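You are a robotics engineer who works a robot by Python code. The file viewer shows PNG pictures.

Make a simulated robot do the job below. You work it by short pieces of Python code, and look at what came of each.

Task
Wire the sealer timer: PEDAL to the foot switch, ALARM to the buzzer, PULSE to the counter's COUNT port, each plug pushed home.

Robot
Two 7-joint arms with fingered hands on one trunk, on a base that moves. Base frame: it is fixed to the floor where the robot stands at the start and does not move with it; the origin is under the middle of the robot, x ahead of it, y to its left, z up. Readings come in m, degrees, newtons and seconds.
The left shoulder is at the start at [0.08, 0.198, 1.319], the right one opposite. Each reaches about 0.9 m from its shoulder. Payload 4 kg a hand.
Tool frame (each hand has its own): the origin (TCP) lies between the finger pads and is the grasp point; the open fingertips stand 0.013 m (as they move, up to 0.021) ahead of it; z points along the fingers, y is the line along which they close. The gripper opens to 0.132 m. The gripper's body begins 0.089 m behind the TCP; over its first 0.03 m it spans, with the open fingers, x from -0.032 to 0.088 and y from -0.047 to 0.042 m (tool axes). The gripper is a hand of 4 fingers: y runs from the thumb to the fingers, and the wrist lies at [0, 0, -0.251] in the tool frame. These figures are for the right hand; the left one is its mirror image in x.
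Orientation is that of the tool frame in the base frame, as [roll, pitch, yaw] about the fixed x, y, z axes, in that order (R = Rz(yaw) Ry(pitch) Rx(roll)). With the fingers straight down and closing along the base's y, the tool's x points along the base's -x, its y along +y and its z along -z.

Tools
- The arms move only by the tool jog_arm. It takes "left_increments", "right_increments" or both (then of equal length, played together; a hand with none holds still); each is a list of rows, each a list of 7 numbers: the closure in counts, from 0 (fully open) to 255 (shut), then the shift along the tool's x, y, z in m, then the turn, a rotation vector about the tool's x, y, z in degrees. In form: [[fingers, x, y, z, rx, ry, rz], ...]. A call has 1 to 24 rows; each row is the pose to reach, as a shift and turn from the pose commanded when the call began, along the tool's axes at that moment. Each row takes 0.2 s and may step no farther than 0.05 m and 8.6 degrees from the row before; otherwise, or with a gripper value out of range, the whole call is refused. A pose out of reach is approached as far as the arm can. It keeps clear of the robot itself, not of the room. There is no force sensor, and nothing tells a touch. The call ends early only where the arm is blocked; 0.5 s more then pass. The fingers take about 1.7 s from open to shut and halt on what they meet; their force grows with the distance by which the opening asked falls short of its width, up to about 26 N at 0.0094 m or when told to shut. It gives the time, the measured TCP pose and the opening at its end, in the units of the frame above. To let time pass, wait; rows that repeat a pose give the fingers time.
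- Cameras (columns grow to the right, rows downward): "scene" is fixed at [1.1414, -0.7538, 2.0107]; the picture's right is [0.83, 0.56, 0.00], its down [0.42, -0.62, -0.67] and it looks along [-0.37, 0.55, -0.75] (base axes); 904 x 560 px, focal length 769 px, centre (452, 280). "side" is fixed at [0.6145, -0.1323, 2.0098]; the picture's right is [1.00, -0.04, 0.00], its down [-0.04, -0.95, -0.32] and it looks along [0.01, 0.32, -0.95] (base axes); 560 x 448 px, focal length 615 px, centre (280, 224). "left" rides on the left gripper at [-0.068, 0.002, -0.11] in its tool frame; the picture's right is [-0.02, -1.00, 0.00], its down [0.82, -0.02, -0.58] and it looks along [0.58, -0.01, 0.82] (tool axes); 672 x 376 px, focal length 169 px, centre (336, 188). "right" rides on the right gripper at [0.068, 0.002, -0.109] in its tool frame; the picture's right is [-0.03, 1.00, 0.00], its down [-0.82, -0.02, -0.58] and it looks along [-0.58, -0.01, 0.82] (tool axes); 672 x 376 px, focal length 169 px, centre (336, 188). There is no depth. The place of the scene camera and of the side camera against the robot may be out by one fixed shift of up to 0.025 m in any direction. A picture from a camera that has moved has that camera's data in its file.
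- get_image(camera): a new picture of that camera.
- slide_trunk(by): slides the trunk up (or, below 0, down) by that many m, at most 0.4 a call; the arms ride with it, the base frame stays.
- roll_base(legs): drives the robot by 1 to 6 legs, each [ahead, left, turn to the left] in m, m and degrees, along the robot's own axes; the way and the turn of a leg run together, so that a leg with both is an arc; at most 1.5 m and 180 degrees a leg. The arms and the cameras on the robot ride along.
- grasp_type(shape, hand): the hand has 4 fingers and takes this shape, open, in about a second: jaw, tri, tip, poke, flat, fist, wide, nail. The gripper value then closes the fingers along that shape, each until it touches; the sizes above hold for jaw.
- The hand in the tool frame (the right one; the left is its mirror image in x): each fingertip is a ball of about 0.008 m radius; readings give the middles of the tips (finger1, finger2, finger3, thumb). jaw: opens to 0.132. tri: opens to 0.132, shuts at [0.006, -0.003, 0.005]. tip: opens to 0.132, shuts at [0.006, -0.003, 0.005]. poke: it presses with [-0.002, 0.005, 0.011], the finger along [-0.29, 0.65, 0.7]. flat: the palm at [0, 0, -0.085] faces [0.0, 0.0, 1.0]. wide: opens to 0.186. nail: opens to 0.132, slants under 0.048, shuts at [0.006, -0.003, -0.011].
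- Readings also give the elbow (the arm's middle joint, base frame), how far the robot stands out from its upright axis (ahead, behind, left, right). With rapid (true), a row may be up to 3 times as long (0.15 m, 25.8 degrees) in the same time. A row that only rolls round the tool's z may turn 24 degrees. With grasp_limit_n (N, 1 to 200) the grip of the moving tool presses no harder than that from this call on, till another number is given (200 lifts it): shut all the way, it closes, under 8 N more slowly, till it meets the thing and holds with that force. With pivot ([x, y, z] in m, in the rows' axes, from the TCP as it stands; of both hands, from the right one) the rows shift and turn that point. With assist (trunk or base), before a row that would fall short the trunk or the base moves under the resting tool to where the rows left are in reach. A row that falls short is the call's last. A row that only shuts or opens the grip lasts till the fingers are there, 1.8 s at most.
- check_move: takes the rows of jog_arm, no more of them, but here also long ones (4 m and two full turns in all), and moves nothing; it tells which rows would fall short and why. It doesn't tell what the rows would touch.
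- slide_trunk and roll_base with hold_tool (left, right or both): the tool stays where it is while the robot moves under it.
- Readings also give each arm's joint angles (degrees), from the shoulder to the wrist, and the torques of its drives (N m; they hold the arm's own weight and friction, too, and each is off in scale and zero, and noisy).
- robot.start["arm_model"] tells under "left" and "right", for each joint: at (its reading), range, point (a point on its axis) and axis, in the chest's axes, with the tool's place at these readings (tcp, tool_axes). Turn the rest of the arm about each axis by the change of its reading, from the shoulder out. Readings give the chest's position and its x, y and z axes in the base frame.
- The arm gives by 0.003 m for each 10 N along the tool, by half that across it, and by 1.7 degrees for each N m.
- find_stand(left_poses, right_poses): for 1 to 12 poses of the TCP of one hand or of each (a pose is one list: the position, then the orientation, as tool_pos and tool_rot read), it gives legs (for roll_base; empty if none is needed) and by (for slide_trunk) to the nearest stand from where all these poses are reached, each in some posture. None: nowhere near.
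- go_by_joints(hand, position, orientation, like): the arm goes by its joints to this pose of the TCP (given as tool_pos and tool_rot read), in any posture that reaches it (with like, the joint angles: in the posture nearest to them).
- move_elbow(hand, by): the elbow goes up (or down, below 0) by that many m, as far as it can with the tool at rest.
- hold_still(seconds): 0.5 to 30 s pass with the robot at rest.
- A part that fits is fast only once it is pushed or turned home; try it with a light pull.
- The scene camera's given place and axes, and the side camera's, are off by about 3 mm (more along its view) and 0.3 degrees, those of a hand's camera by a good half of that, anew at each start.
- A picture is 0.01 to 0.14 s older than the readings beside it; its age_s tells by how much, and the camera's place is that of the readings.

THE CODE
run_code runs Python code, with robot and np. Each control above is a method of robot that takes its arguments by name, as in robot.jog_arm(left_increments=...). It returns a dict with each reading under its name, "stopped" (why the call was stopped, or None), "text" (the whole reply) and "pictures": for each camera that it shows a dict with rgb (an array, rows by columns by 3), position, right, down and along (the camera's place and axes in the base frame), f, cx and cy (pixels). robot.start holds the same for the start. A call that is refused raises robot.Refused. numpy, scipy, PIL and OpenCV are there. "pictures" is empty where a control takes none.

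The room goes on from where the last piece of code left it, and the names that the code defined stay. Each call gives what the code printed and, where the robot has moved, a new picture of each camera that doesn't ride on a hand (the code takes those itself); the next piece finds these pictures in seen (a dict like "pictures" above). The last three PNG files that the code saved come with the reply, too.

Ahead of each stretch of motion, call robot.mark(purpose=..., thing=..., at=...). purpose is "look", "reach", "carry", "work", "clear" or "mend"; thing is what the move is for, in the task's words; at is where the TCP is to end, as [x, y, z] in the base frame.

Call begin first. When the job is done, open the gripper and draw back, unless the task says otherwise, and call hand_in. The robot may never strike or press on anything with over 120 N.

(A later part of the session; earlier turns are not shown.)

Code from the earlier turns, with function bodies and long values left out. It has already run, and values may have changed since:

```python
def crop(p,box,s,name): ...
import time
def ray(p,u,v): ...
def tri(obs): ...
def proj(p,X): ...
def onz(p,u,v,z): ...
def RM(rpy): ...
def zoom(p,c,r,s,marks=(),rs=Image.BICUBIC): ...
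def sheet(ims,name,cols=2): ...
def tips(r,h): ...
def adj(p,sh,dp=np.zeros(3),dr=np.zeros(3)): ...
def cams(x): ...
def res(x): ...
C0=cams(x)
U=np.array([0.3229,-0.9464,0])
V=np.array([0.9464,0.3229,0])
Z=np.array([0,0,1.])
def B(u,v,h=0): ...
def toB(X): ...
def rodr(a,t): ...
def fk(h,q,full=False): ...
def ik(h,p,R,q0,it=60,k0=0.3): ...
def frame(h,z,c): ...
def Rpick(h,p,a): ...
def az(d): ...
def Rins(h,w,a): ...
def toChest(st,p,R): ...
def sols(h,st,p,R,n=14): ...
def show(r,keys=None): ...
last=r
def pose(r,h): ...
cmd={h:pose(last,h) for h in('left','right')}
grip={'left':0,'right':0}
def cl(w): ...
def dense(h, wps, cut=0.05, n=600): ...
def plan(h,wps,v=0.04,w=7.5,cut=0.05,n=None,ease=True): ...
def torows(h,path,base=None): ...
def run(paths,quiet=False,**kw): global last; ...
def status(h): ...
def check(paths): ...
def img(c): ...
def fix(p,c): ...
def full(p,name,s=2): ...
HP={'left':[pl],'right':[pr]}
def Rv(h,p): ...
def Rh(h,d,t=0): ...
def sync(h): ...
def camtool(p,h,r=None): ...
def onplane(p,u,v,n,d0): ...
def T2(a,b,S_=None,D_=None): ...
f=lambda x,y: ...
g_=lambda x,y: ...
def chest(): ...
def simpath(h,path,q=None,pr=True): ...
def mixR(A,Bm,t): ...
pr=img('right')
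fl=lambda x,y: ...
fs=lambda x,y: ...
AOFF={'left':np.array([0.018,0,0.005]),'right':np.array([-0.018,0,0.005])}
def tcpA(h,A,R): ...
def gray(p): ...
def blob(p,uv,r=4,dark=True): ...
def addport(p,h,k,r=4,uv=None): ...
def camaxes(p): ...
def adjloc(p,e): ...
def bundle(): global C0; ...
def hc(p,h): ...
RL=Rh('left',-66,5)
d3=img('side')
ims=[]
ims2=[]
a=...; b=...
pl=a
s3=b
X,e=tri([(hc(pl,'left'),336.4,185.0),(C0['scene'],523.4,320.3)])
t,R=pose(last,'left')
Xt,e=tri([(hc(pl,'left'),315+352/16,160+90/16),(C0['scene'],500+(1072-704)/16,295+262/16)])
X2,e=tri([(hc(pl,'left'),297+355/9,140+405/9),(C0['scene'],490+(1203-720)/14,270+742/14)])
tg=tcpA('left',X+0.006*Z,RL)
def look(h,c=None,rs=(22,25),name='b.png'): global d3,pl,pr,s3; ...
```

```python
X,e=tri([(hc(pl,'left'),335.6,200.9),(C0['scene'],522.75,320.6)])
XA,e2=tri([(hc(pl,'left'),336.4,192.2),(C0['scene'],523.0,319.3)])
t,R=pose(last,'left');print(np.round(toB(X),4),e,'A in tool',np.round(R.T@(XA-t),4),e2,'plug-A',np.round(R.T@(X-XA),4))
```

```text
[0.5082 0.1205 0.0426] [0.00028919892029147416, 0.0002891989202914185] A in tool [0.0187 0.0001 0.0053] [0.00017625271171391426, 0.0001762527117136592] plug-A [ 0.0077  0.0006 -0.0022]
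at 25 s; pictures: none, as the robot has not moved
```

```python
p0,R0=cmd['left'];tg=p0+R0@np.array([0.001,0.0,-0.0026])
robot.mark(purpose='reach',thing='white plug',at=tg.tolist())
run({'left':[(tg,R0,cl(0.022)),(tg,R0,cl(0.018)),(tg,R0,cl(0.012)),(tg,R0,cl(0.007))]})
show(last,['left_finger','torque'])
def look(h,c=None,rs=(20,24),name='b.png',wait=0.5,hcen=(337,198)):
    global pl,pr,s3,d3
    time.sleep(wait)
    p=img(h);s3=img('scene');d3=img('side');HP[h].append(p)
    if h=='left': pl=p
    else: pr=p
    t,R=pose(last,h);A=t+R@AOFF[h] if c is None else c
    tp=tips(last,h)
    sheet([zoom(p,hcen,(32,38),10),zoom(s3,proj(C0['scene'],A),rs,16,[proj(C0['scene'],q) for q in tp]),zoom(d3,proj(C0['side'],A),rs,16,[proj(C0['side'],q) for q in tp])],name,3)
    return p
look('left');full(pl,'a.png')
sync('right')
up=plan('right',[(cmd['right'][0]-0.02*U-0.005*V+0.06*Z,cmd['right'][1],255)],n=6,ease=False)
simpath('right',up);c=check({'right':up})
```

```text
left t 27.3 B [0.5046 0.117  0.0663] err mm(uvz) [ 1.5 -2.1 -1.7] rot err [-0.3  0.1  0.1] w 0.0124 q [-9.9, -17.4, 43.8, 52.8, 109.2, -65.6, 7.9]
left_fingertips [[-0.0182, 0.0064, 0.0015], [0.0176, 0.0125, 0.0037], [0.0176, -0.0119, 0.0049], [-0.0178, -0.0087, 0.0035]]
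left_joint torques [0.71, 8.68, 10.63, 6.75, 0.81, 0.15, 0.04]
right_joint torques [-0.35, 12.69, 14.8, 7.81, 1.7, 0.93, 0.07]
[ 16 -13  75  69 159 159 -57] 0.0 elbow [ 0.65 -0.21  0.27]
[ 16 -13  77  68 158 160 -57] 0.0 elbow [ 0.65 -0.2   0.27]
[ 15 -13  79  67 157 161 -57] 0.0 elbow [ 0.65 -0.2   0.28]
[ 15 -13  81  65 156 163 -57] 0.0 elbow [ 0.65 -0.2   0.29]
[ 14 -13  84  64 155 164 -57] 0.0 elbow [ 0.65 -0.2   0.29]
[ 14 -13  86  62 155 164 -57] 0.0001 elbow [ 0.65 -0.2   0.3 ]
every row is in reach
right fingertips at the last pose, as now bent (base frame): [[0.708, 0.01, 1.129], [0.698, 0.036, 1.152], [0.773, 0.055, 1.171], [0.784, 0.028, 1.147]]
at 28 s; pictures: scene, side, b.png, a.png
```

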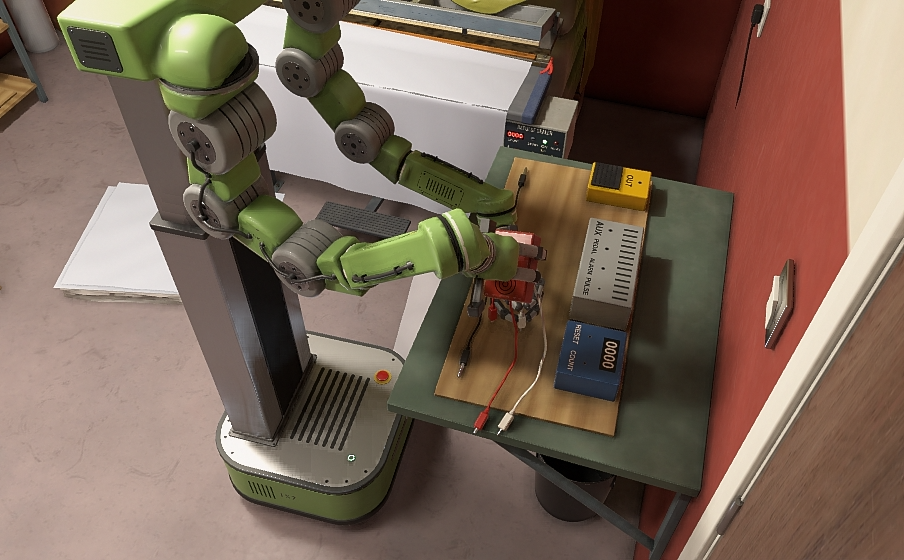

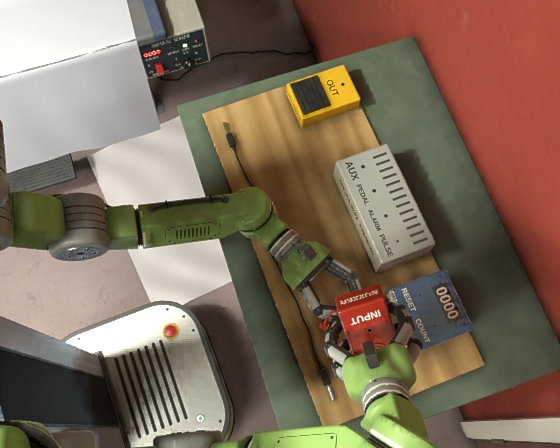

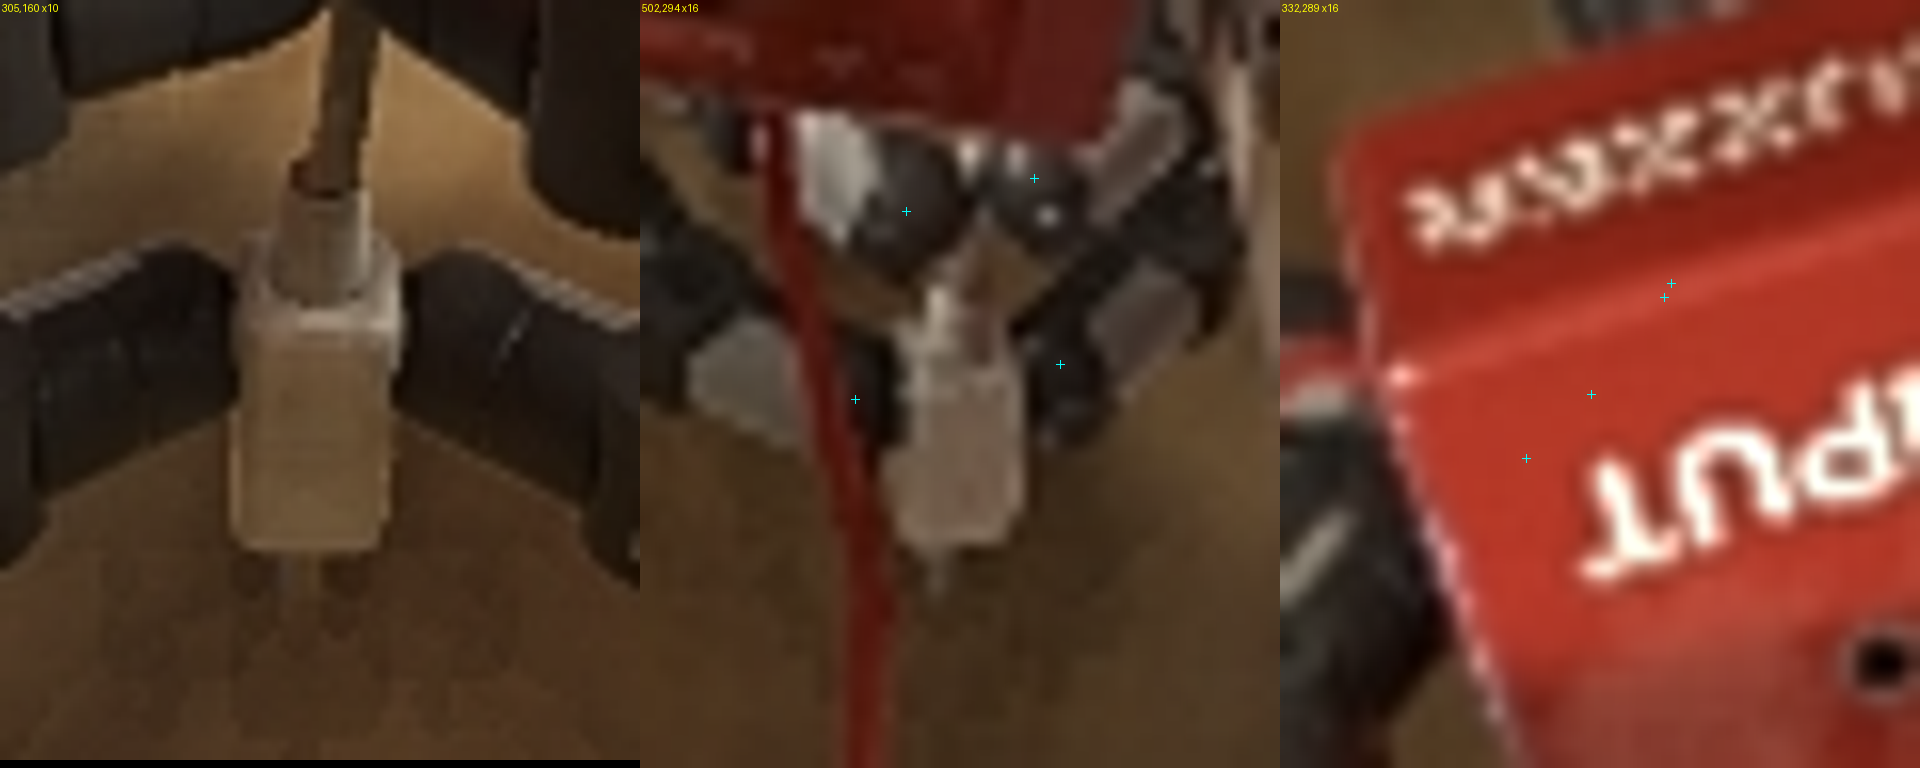

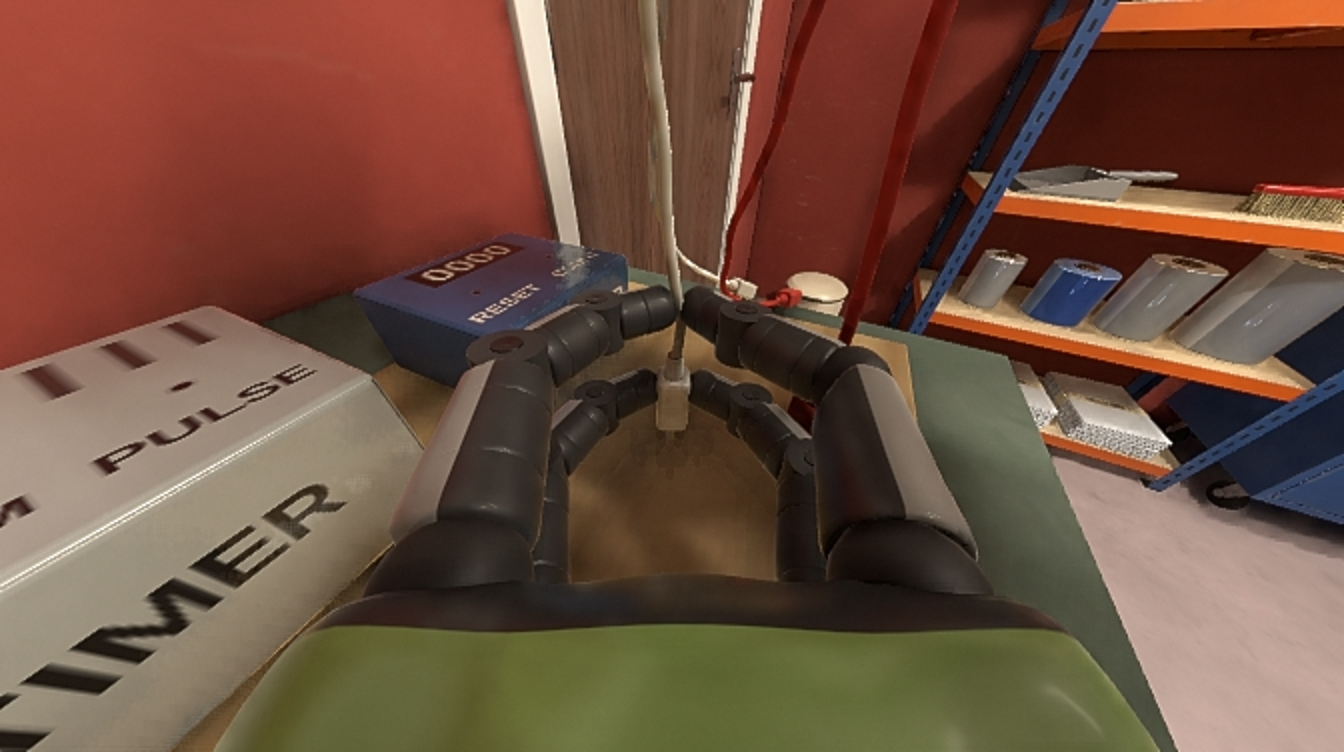

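```python
def tq(): print('  tq L',last['left_joint torques'],'R',last['right_joint torques'],'Lpos',np.round(toB(last['left_tool_pos']),4),'w',last['left_grip_width'],last['right_grip_width'])
tq()
p0,R0=cmd['right'];ims=[]
robot.mark(purpose='mend',thing='white lead caught under the buzzer',at=(p0-0.012*U-0.003*V+0.018*Z).tolist())
run({'right':plan('right',[(p0-0.012*U-0.003*V+0.018*Z,R0,255)],n=4,ease=False)},grasp_limit_n=200);tq()
look('left');full(pl,'a.png')
```

```text
tq L [0.71, 8.68, 10.63, 6.75, 0.81, 0.15, 0.04] R [-0.35, 12.69, 14.8, 7.81, 1.7, 0.93, 0.07] Lpos [0.5046 0.117  0.0663] w 0.0124 0.0644
right t 28.9 B [0.5481 0.0934 0.2617] err mm(uvz) [-2.7 -0.5 -1.9] rot err [0.1 0.2 0.2] w 0.0636 q [14.6, -13.7, 76.2, 70.4, 157.8, 159.8, -55.4]
  tq L [1.11, 7.58, 9.16, 5.43, 0.29, 0.09, 0.05] R [-0.39, 14.18, 16.26, 7.78, 1.9, 1.17, -0.05] Lpos [0.5057 0.1165 0.0687] w 0.009 0.0636
at 29 s; pictures: scene, side, b.png, a.png
```

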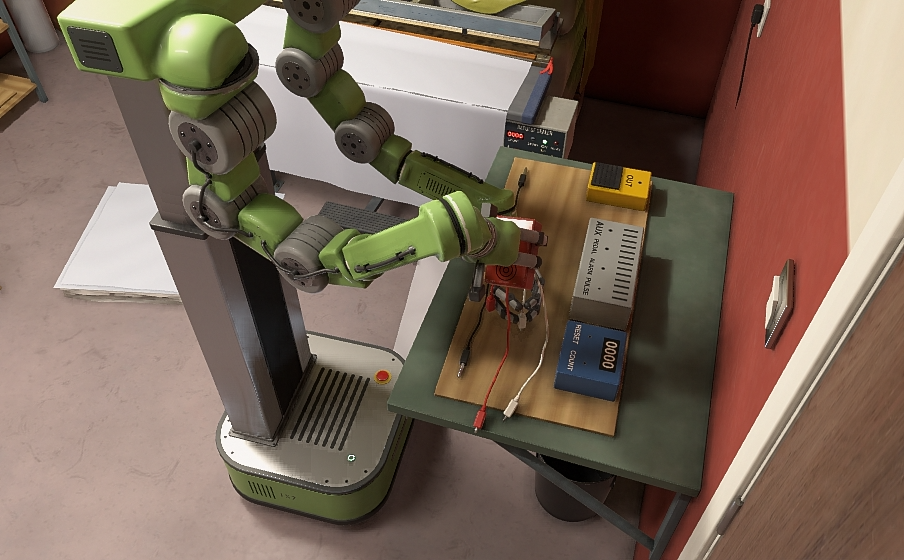

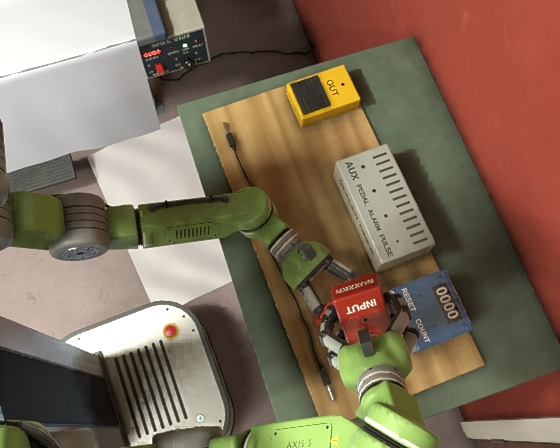

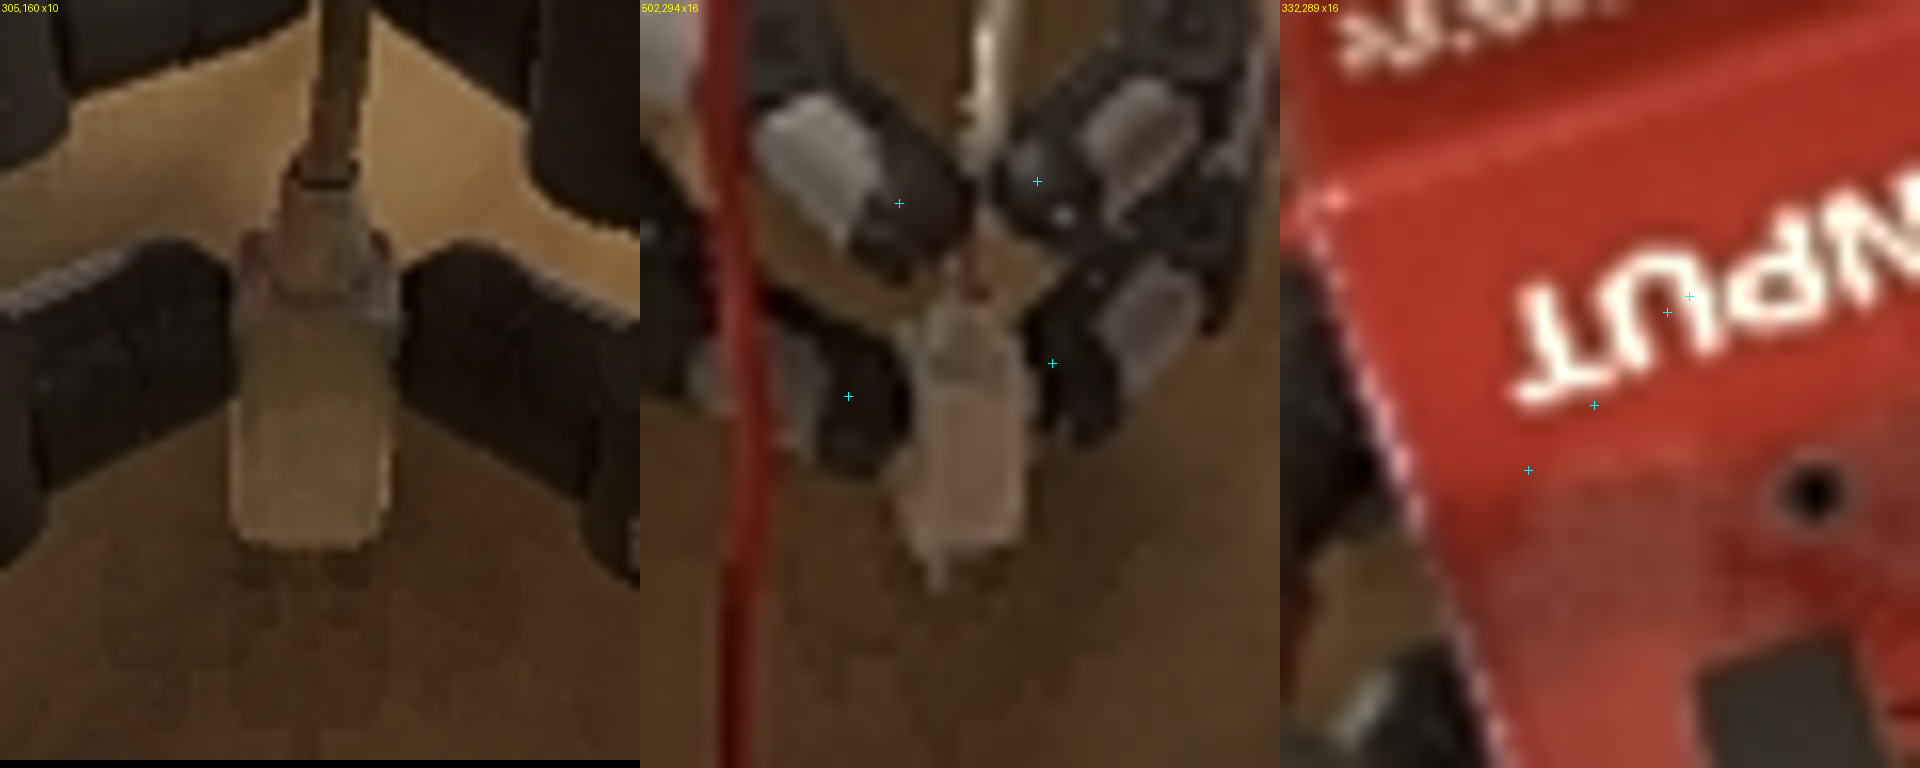

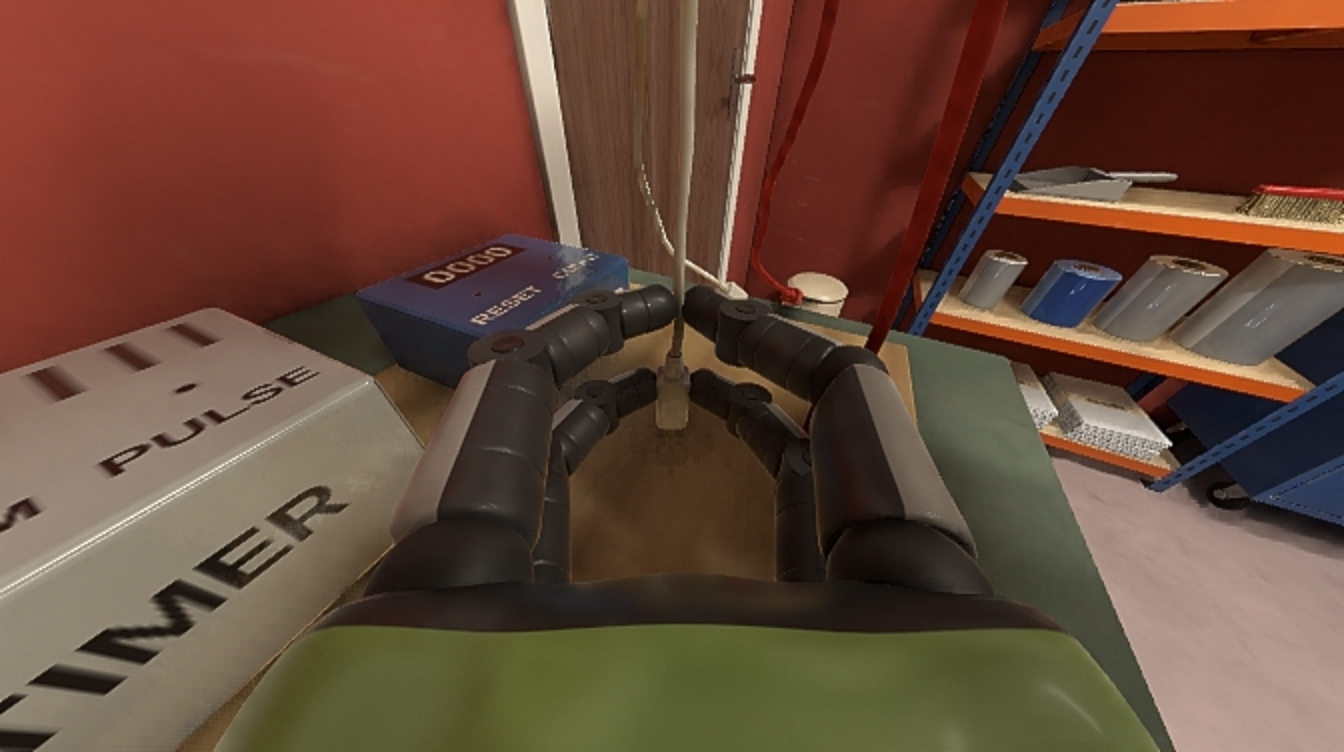

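```python
def ten(): return (6.75-last['left_joint torques'][3])/0.53
Fprev=ten()
p0,R0=cmd['right']
robot.mark(purpose='mend',thing='white lead caught under the buzzer',at=(p0+0.03*Z).tolist())
for i in range(4):
    p0,R0=cmd['right']
    run({'right':plan('right',[(p0-0.001*U+0.008*Z,R0,255)],n=2,ease=False)},quiet=True);tq();F=ten();print('F',round(F,1))
    if F>9 or F<Fprev-1.5 or F<1: break
    Fprev=F
look('left');full(pl,'a.png')
```

```text
tq L [0.81, 5.05, 6.89, 3.57, -0.75, -0.01, -0.03] R [-0.63, 16.04, 18.57, 9.28, 2.45, 1.52, -0.1] Lpos [0.507  0.1182 0.071 ] w 0.0079 0.0635
F 6.0
  tq L [1.05, 6.59, 8.0, 4.52, -0.1, 0.06, 0.04] R [0.04, 14.54, 16.57, 8.73, 2.16, 1.14, 0.0] Lpos [0.5057 0.1183 0.0688] w 0.0069 0.0635
F 4.2
at 32 s; pictures: scene, side, b.png, a.png
```

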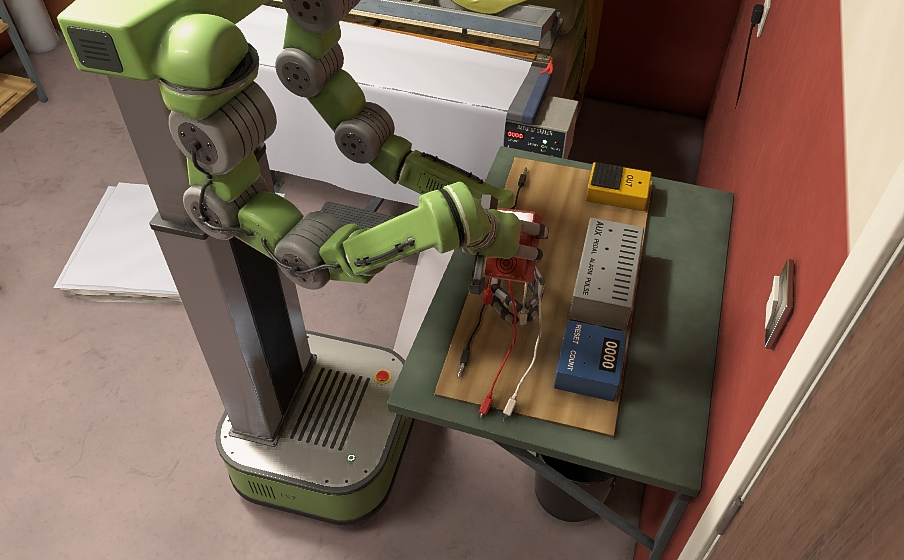

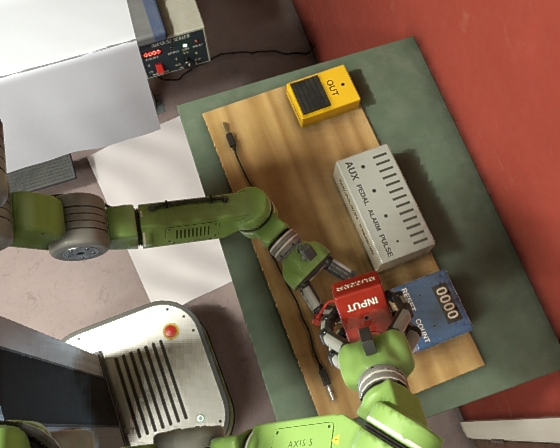

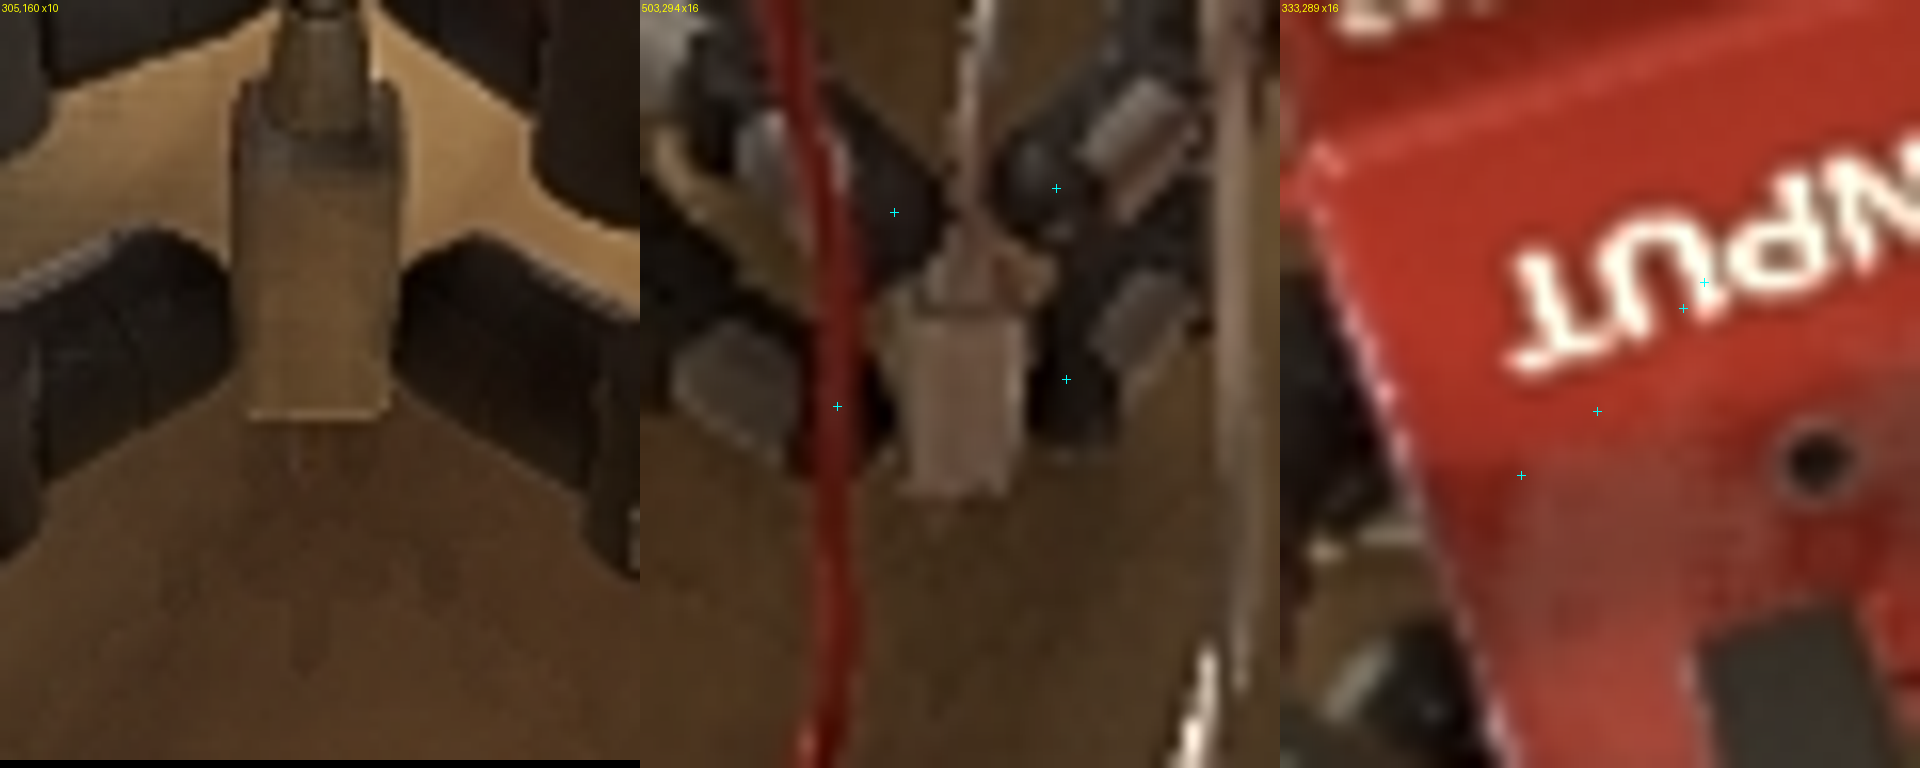

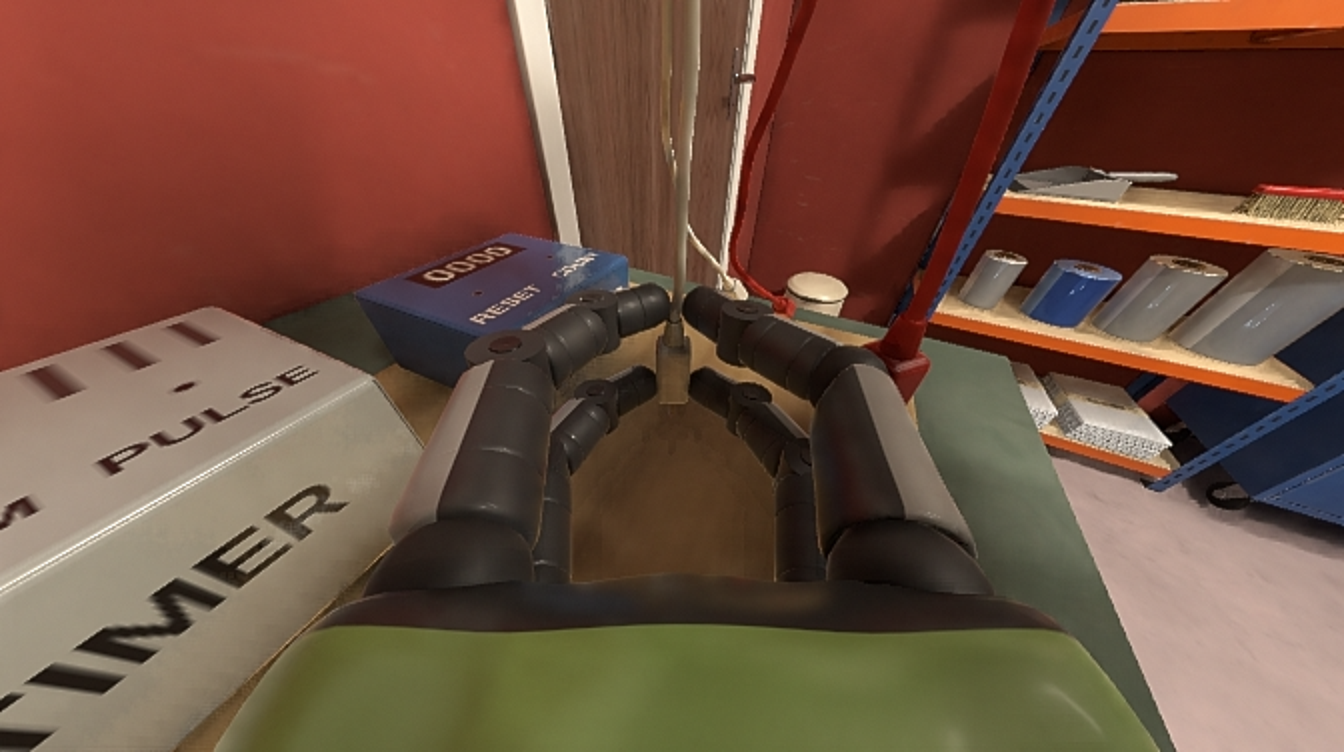

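```python
p0,R0=cmd['left'];tg=p0-0.012*U-0.003*V+0.031*Z
robot.mark(purpose='mend',thing='white plug',at=tg.tolist())
path=plan('left',[(tg,R0,grip['left'])],n=3)+[(tg,R0,cl(0.017))]
run({'left':path});tq();show(last,['left_finger'])
look('left',wait=2.0);full(pl,'a.png')
```

```text
left t 33.2 B [0.4942 0.116  0.0972] err mm(uvz) [ 3.1 -0.1 -1.8] rot err [-0.3  0.1  0.1] w 0.016 q [-8.0, -22.0, 50.0, 55.6, 106.7, -67.9, 13.9]
  tq L [0.98, 8.8, 11.22, 6.77, 0.86, 0.28, 0.0] R [-0.67, 12.61, 14.92, 7.26, 1.58, 0.99, 0.0] Lpos [0.4942 0.116  0.0972] w 0.016 0.0635
left_fingertips [[-0.0183, 0.0161, 0.0046], [0.0182, 0.0168, 0.0049], [0.0176, -0.0156, 0.0052], [-0.0187, -0.0156, 0.0063]]
at 35 s; pictures: scene, side, b.png, a.png
```

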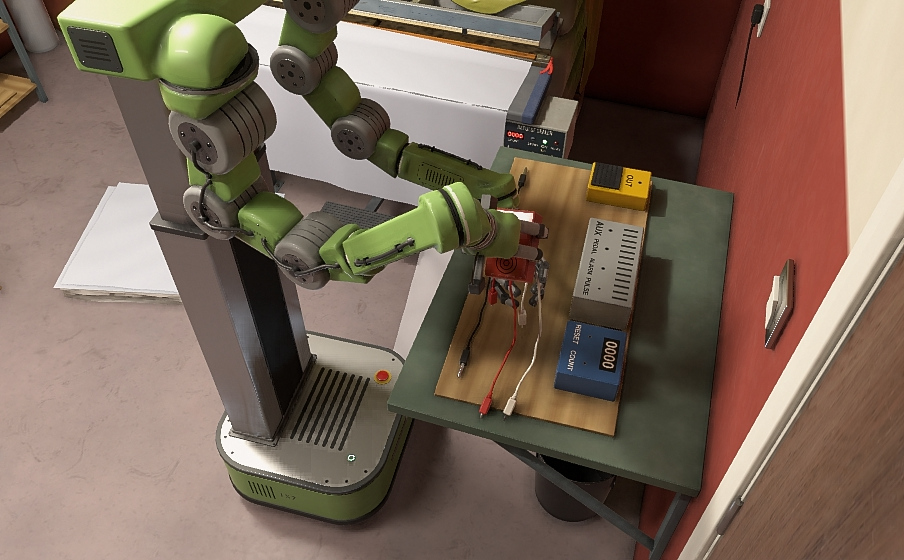

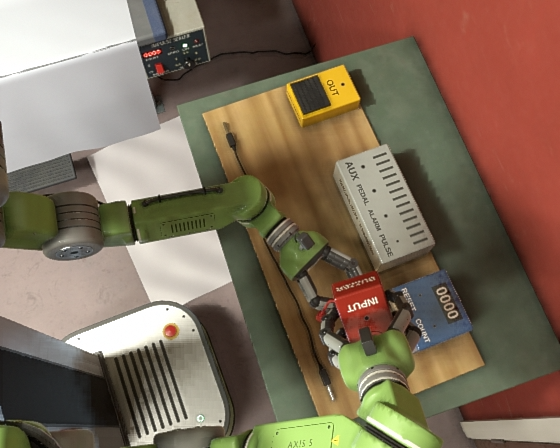

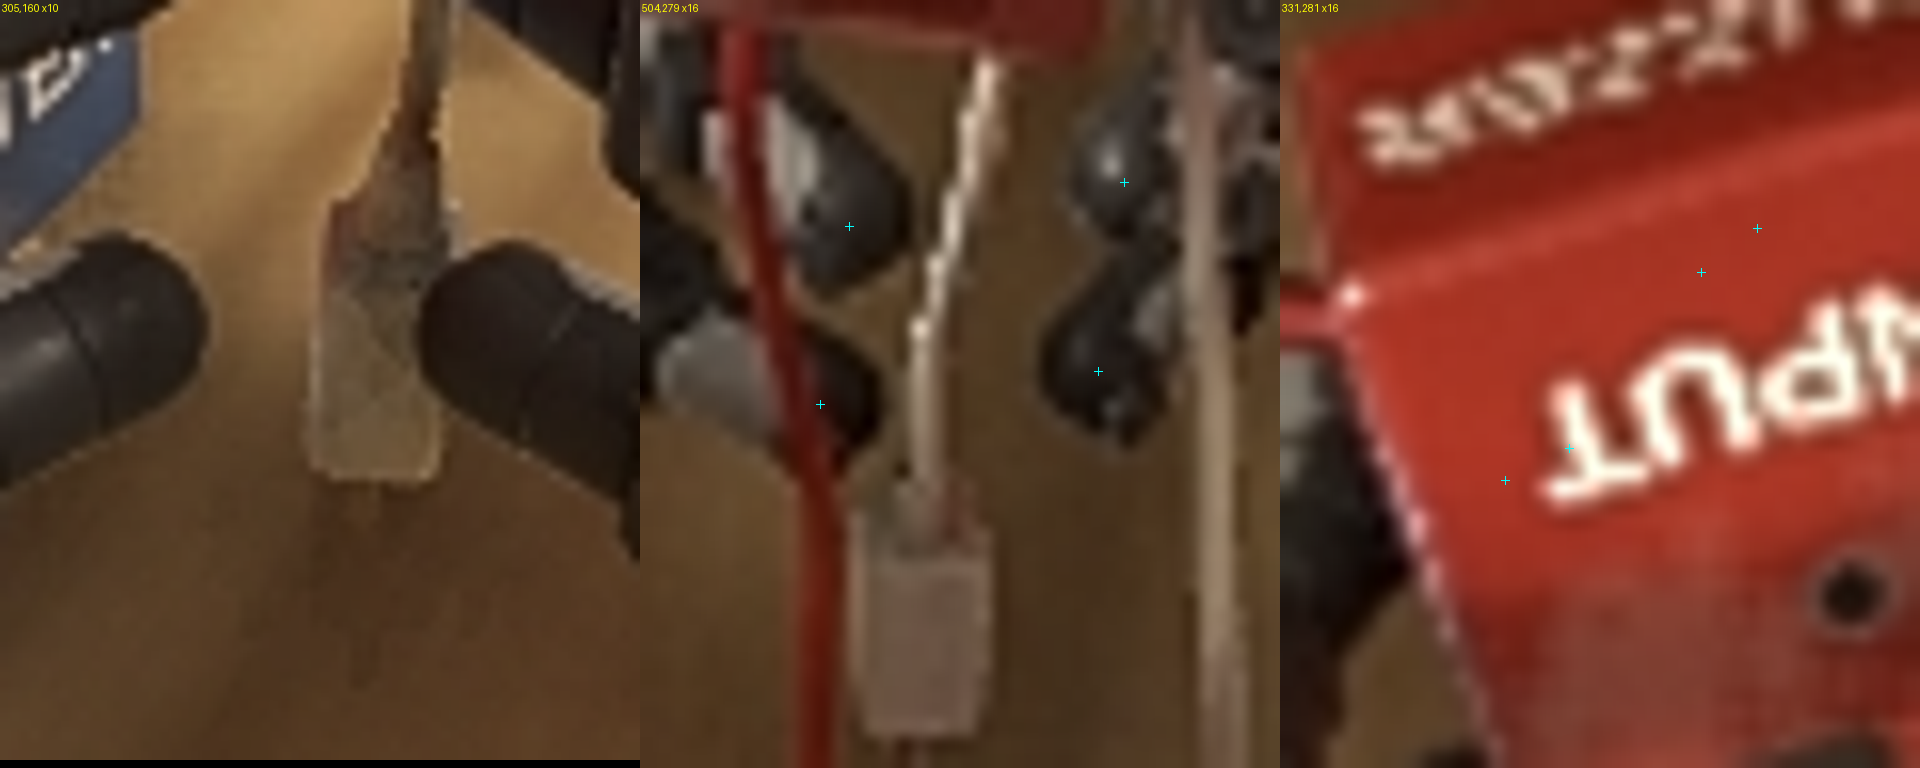

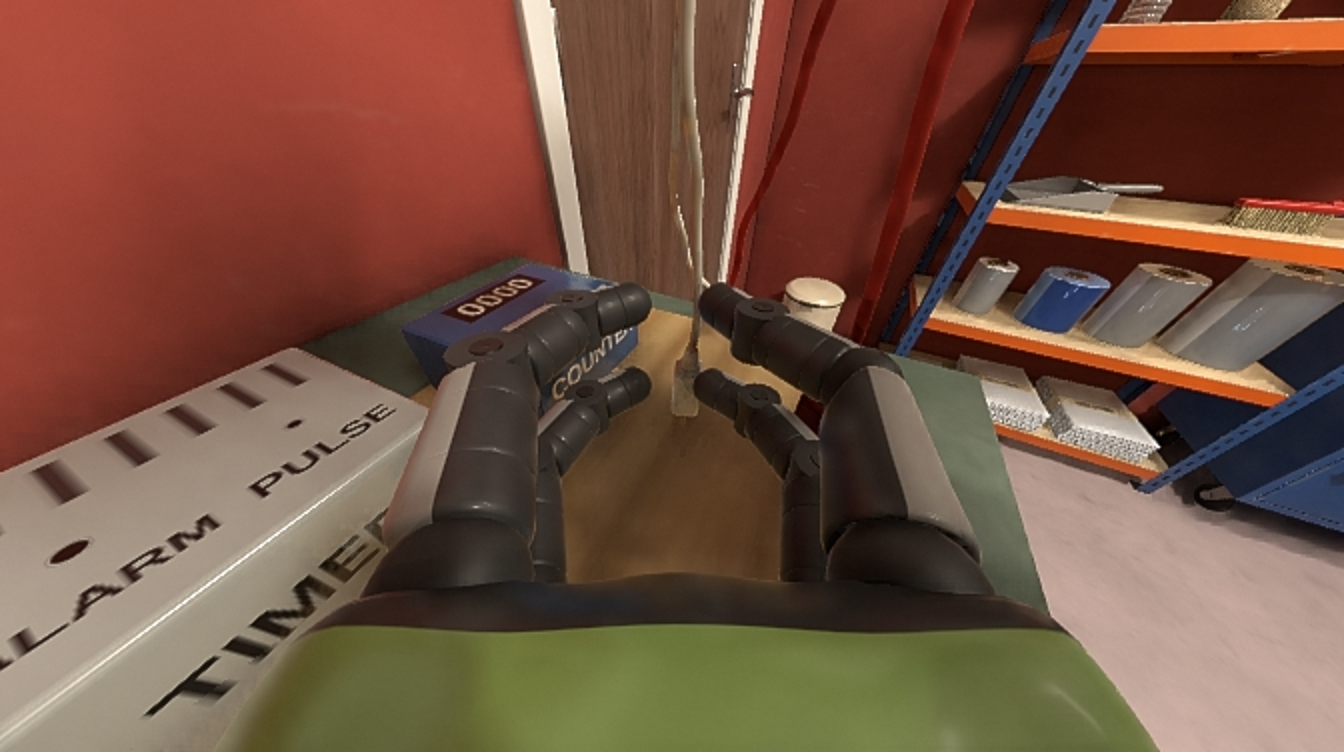

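```python
X,e=tri([(hc(pl,'left'),305+385/10,160+340/10),(C0['scene'],504+(922-640)/16,279+610/16)]);print(np.round(toB(X),4),e)
look('left',wait=1.0)
zoom(s3,(515,330),(50,100),6).save('a.png')
```

```text
[0.5153 0.1189 0.0608] [0.00010858560273178495, 0.00010858560273194388]
at 38 s; pictures: b.png, a.png
```

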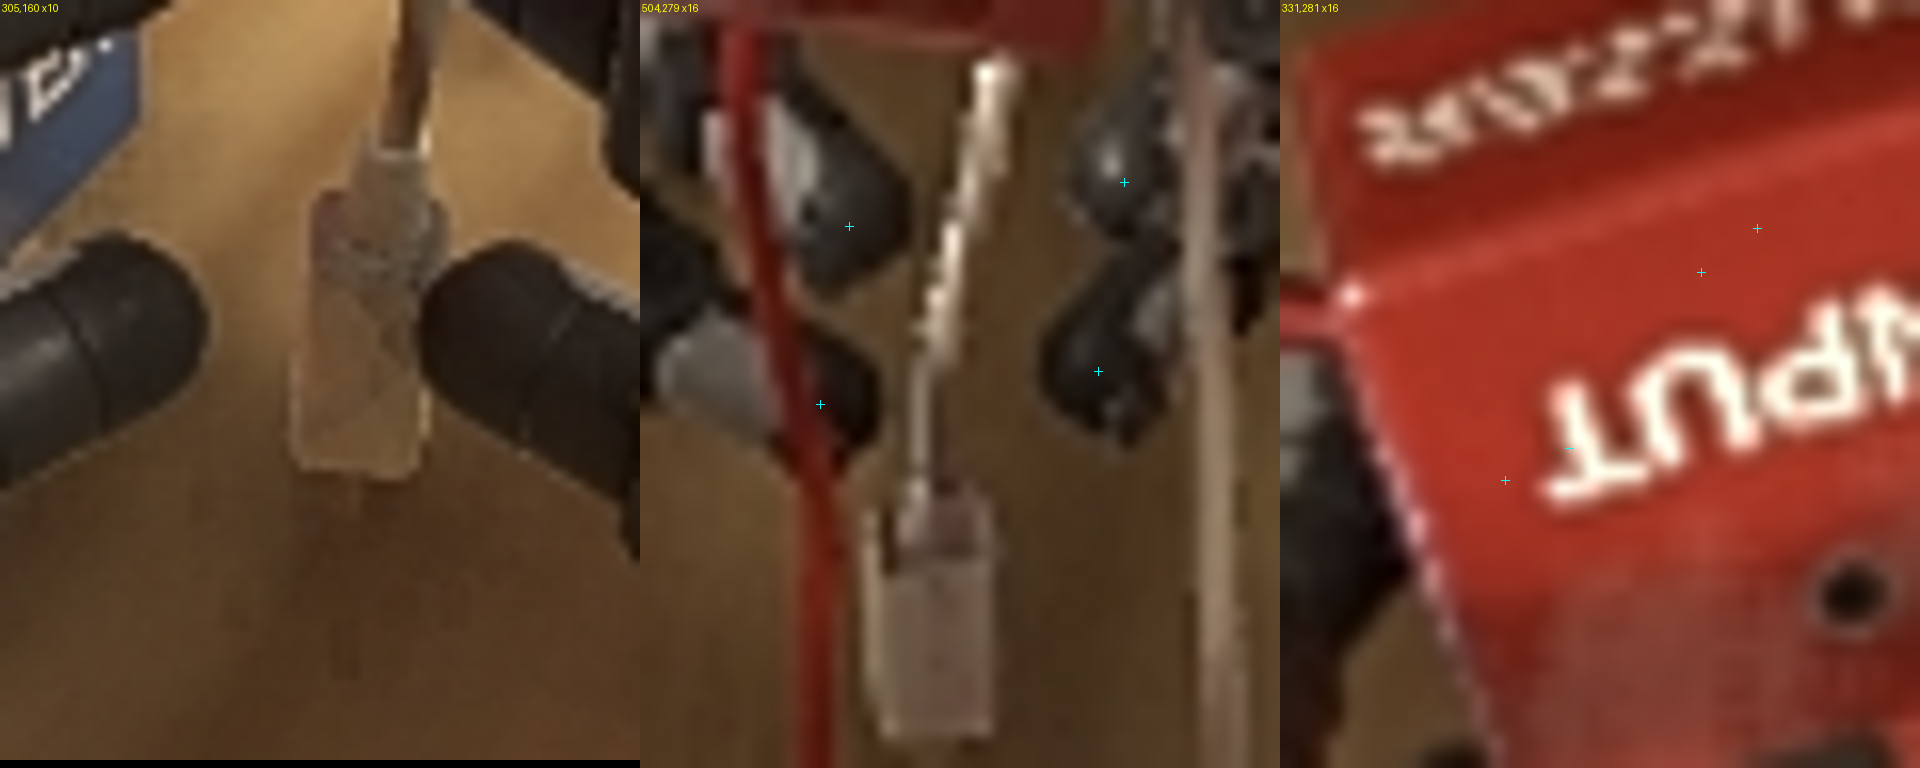

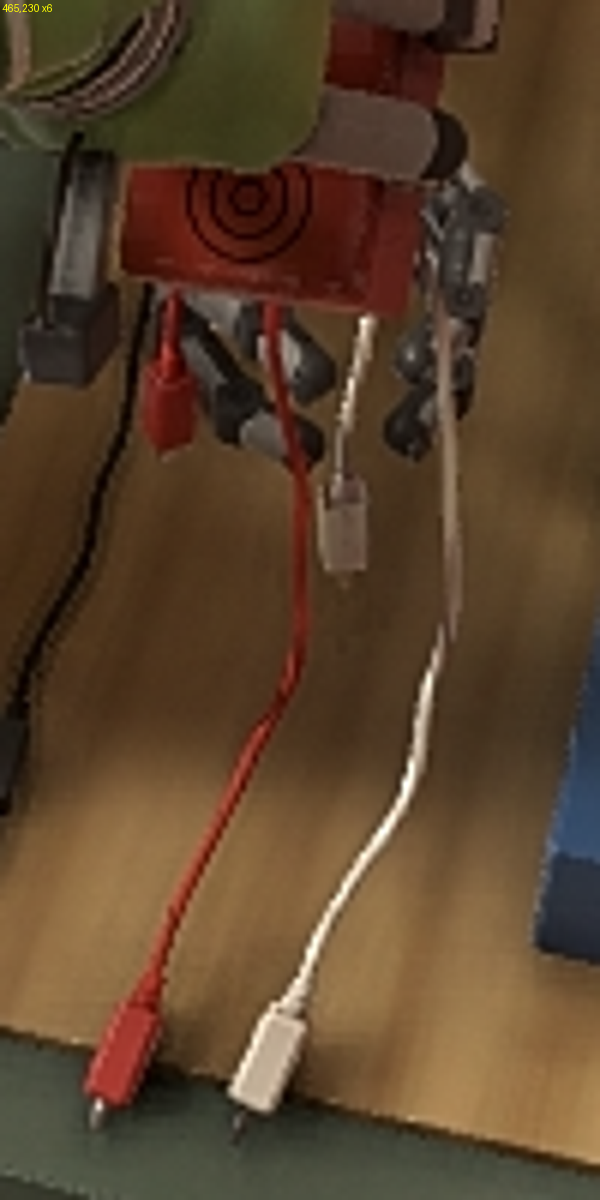

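```python
X2,e=tri([(hc(pl,'left'),305+368/10,160+335/10),(C0['scene'],504+(930-640)/16,279+610/16)]);print(np.round(toB(X2),4),e)
Xm=(X+X2)/2
sync('left');R0=cmd['left'][1]
tg=tcpA('left',Xm+0.007*Z,RL)
robot.mark(purpose='reach',thing='white plug',at=tg.tolist())
run({'left':plan('left',[(cmd['left'][0]*0.6+tg*0.4+0.002*RL[:,1]*np.sign((tg-cmd['left'][0])@RL[:,1]),RL,cl(0.023)),(tg,RL,cl(0.023))],n=4,cut=0.01)})
look('left',wait=1.0);
```

```text
[0.5151 0.1202 0.061 ] [0.0005271716760297846, 0.0005271716760297321]
left t 39.2 B [0.5098 0.1163 0.0869] err mm(uvz) [-2.2 -1.9  0.6] rot err [0.2 0.1 0.1] w 0.0226 q [-10.6, -19.9, 48.1, 54.0, 107.0, -65.4, 11.6]
at 39 s; pictures: scene, side, b.png
```

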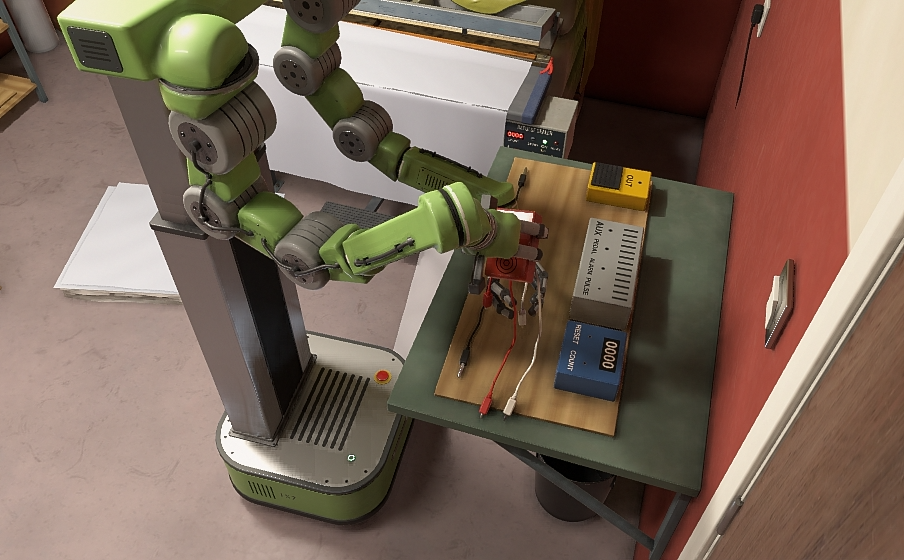

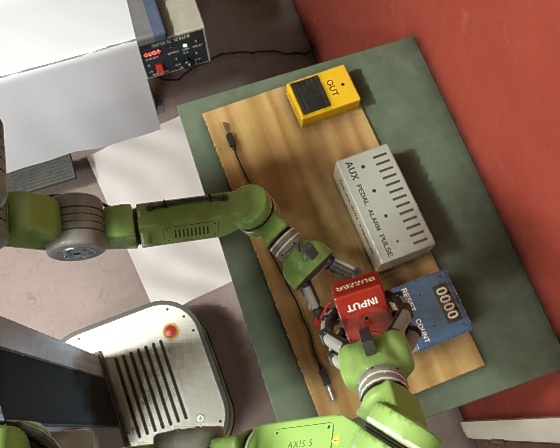

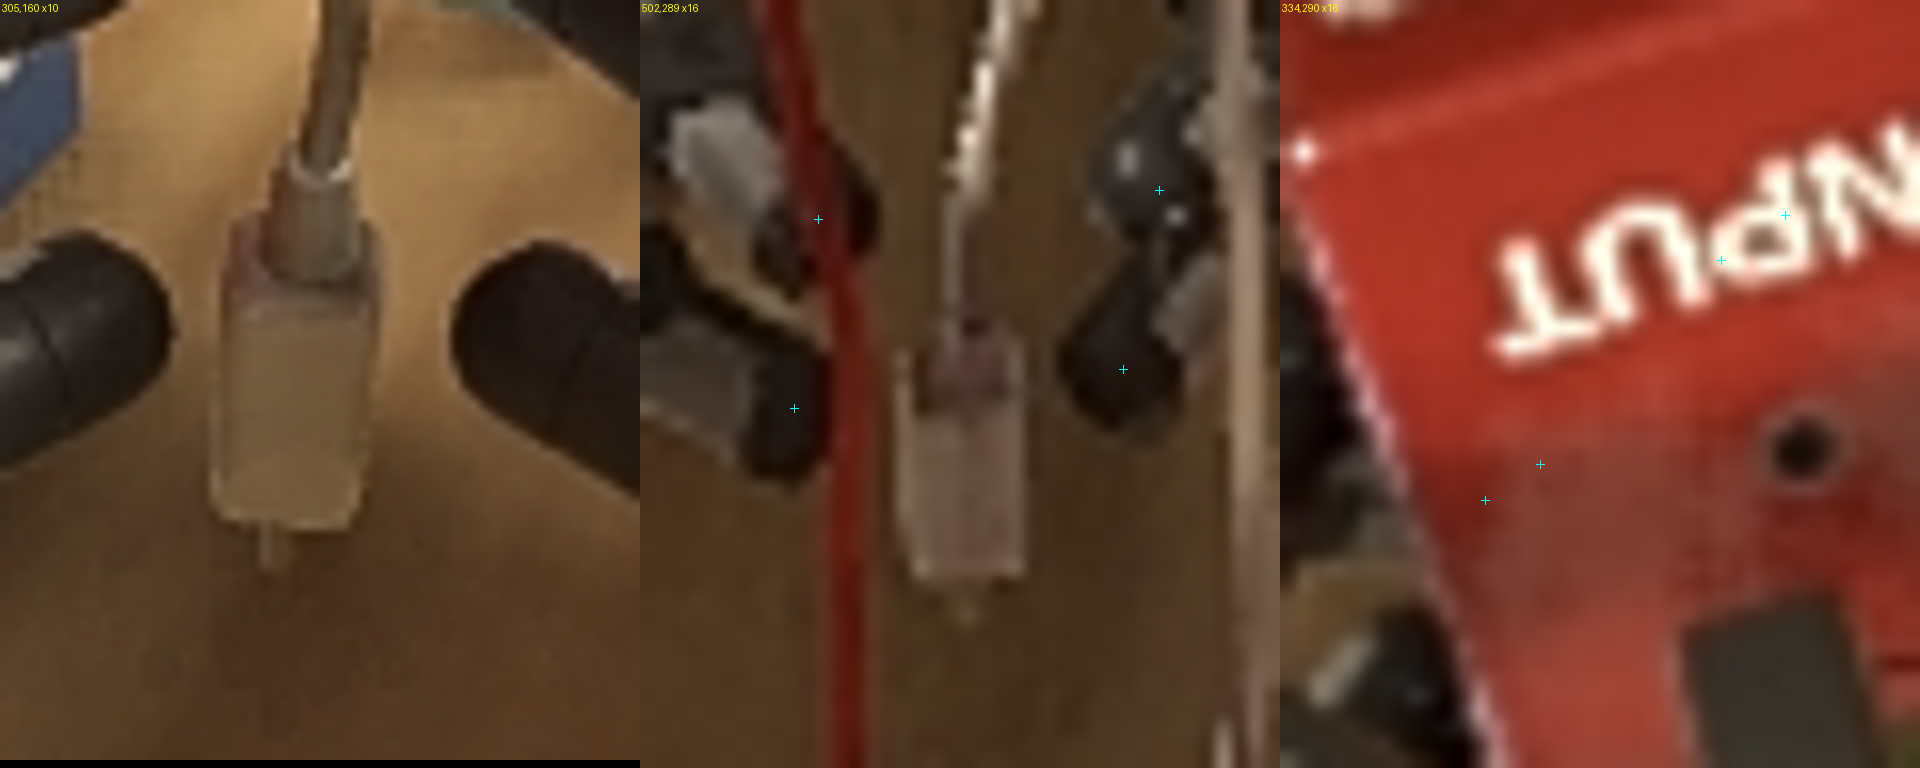

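```python
X,e=tri([(hc(pl,'left'),305+298/10,160+372/10),(C0['scene'],502+(962-640)/16,289+452/16)])
XA,e2=tri([(hc(pl,'left'),336.4,192.2),(C0['scene'],502+(958-640)/16,289+388/16)])
t,R=pose(last,'left');d=R.T@(X-XA);print(np.round(toB(X),4),e,e2,'plug-A',np.round(d,4))
p0,R0=cmd['left'];corr=np.array([d[0]-0.007,d[1],d[2]-0.0005]);print(corr)
assert np.linalg.norm(corr)<0.008
tg=p0+R0@corr
run({'left':[(tg,R0,cl(0.021)),(tg,R0,cl(0.018)),(tg,R0,255)]});tq();show(last,['left_finger'])
look('left',wait=0.3);
```

```text
[0.5162 0.1193 0.0615] [0.0005542290261303019, 0.000554229026130147] [0.000900734456097817, 0.0009007344560977788] plug-A [0.0082 0.0009 0.0034]
[0.00120234 0.00087589 0.00285407]
left t 41.3 B [0.5128 0.1187 0.0856] err mm(uvz) [-1.4 -1.5  0.8] rot err [0.2 0.1 0.1] w 0.0001 q [-10.9, -18.9, 47.5, 53.2, 107.1, -65.0, 11.0]
  tq L [0.85, 8.84, 11.36, 6.61, 0.84, 0.22, 0.01] R [-0.41, 12.64, 14.88, 7.33, 1.59, 1.0, -0.01] Lpos [0.5128 0.1187 0.0856] w 0.0001 0.0634
left_fingertips [[-0.0185, 0.0089, 0.0069], [0.0184, 0.0154, 0.0051], [0.0181, -0.0159, 0.0046], [-0.0171, -0.0056, 0.0072]]
at 42 s; pictures: scene, side, b.png
```

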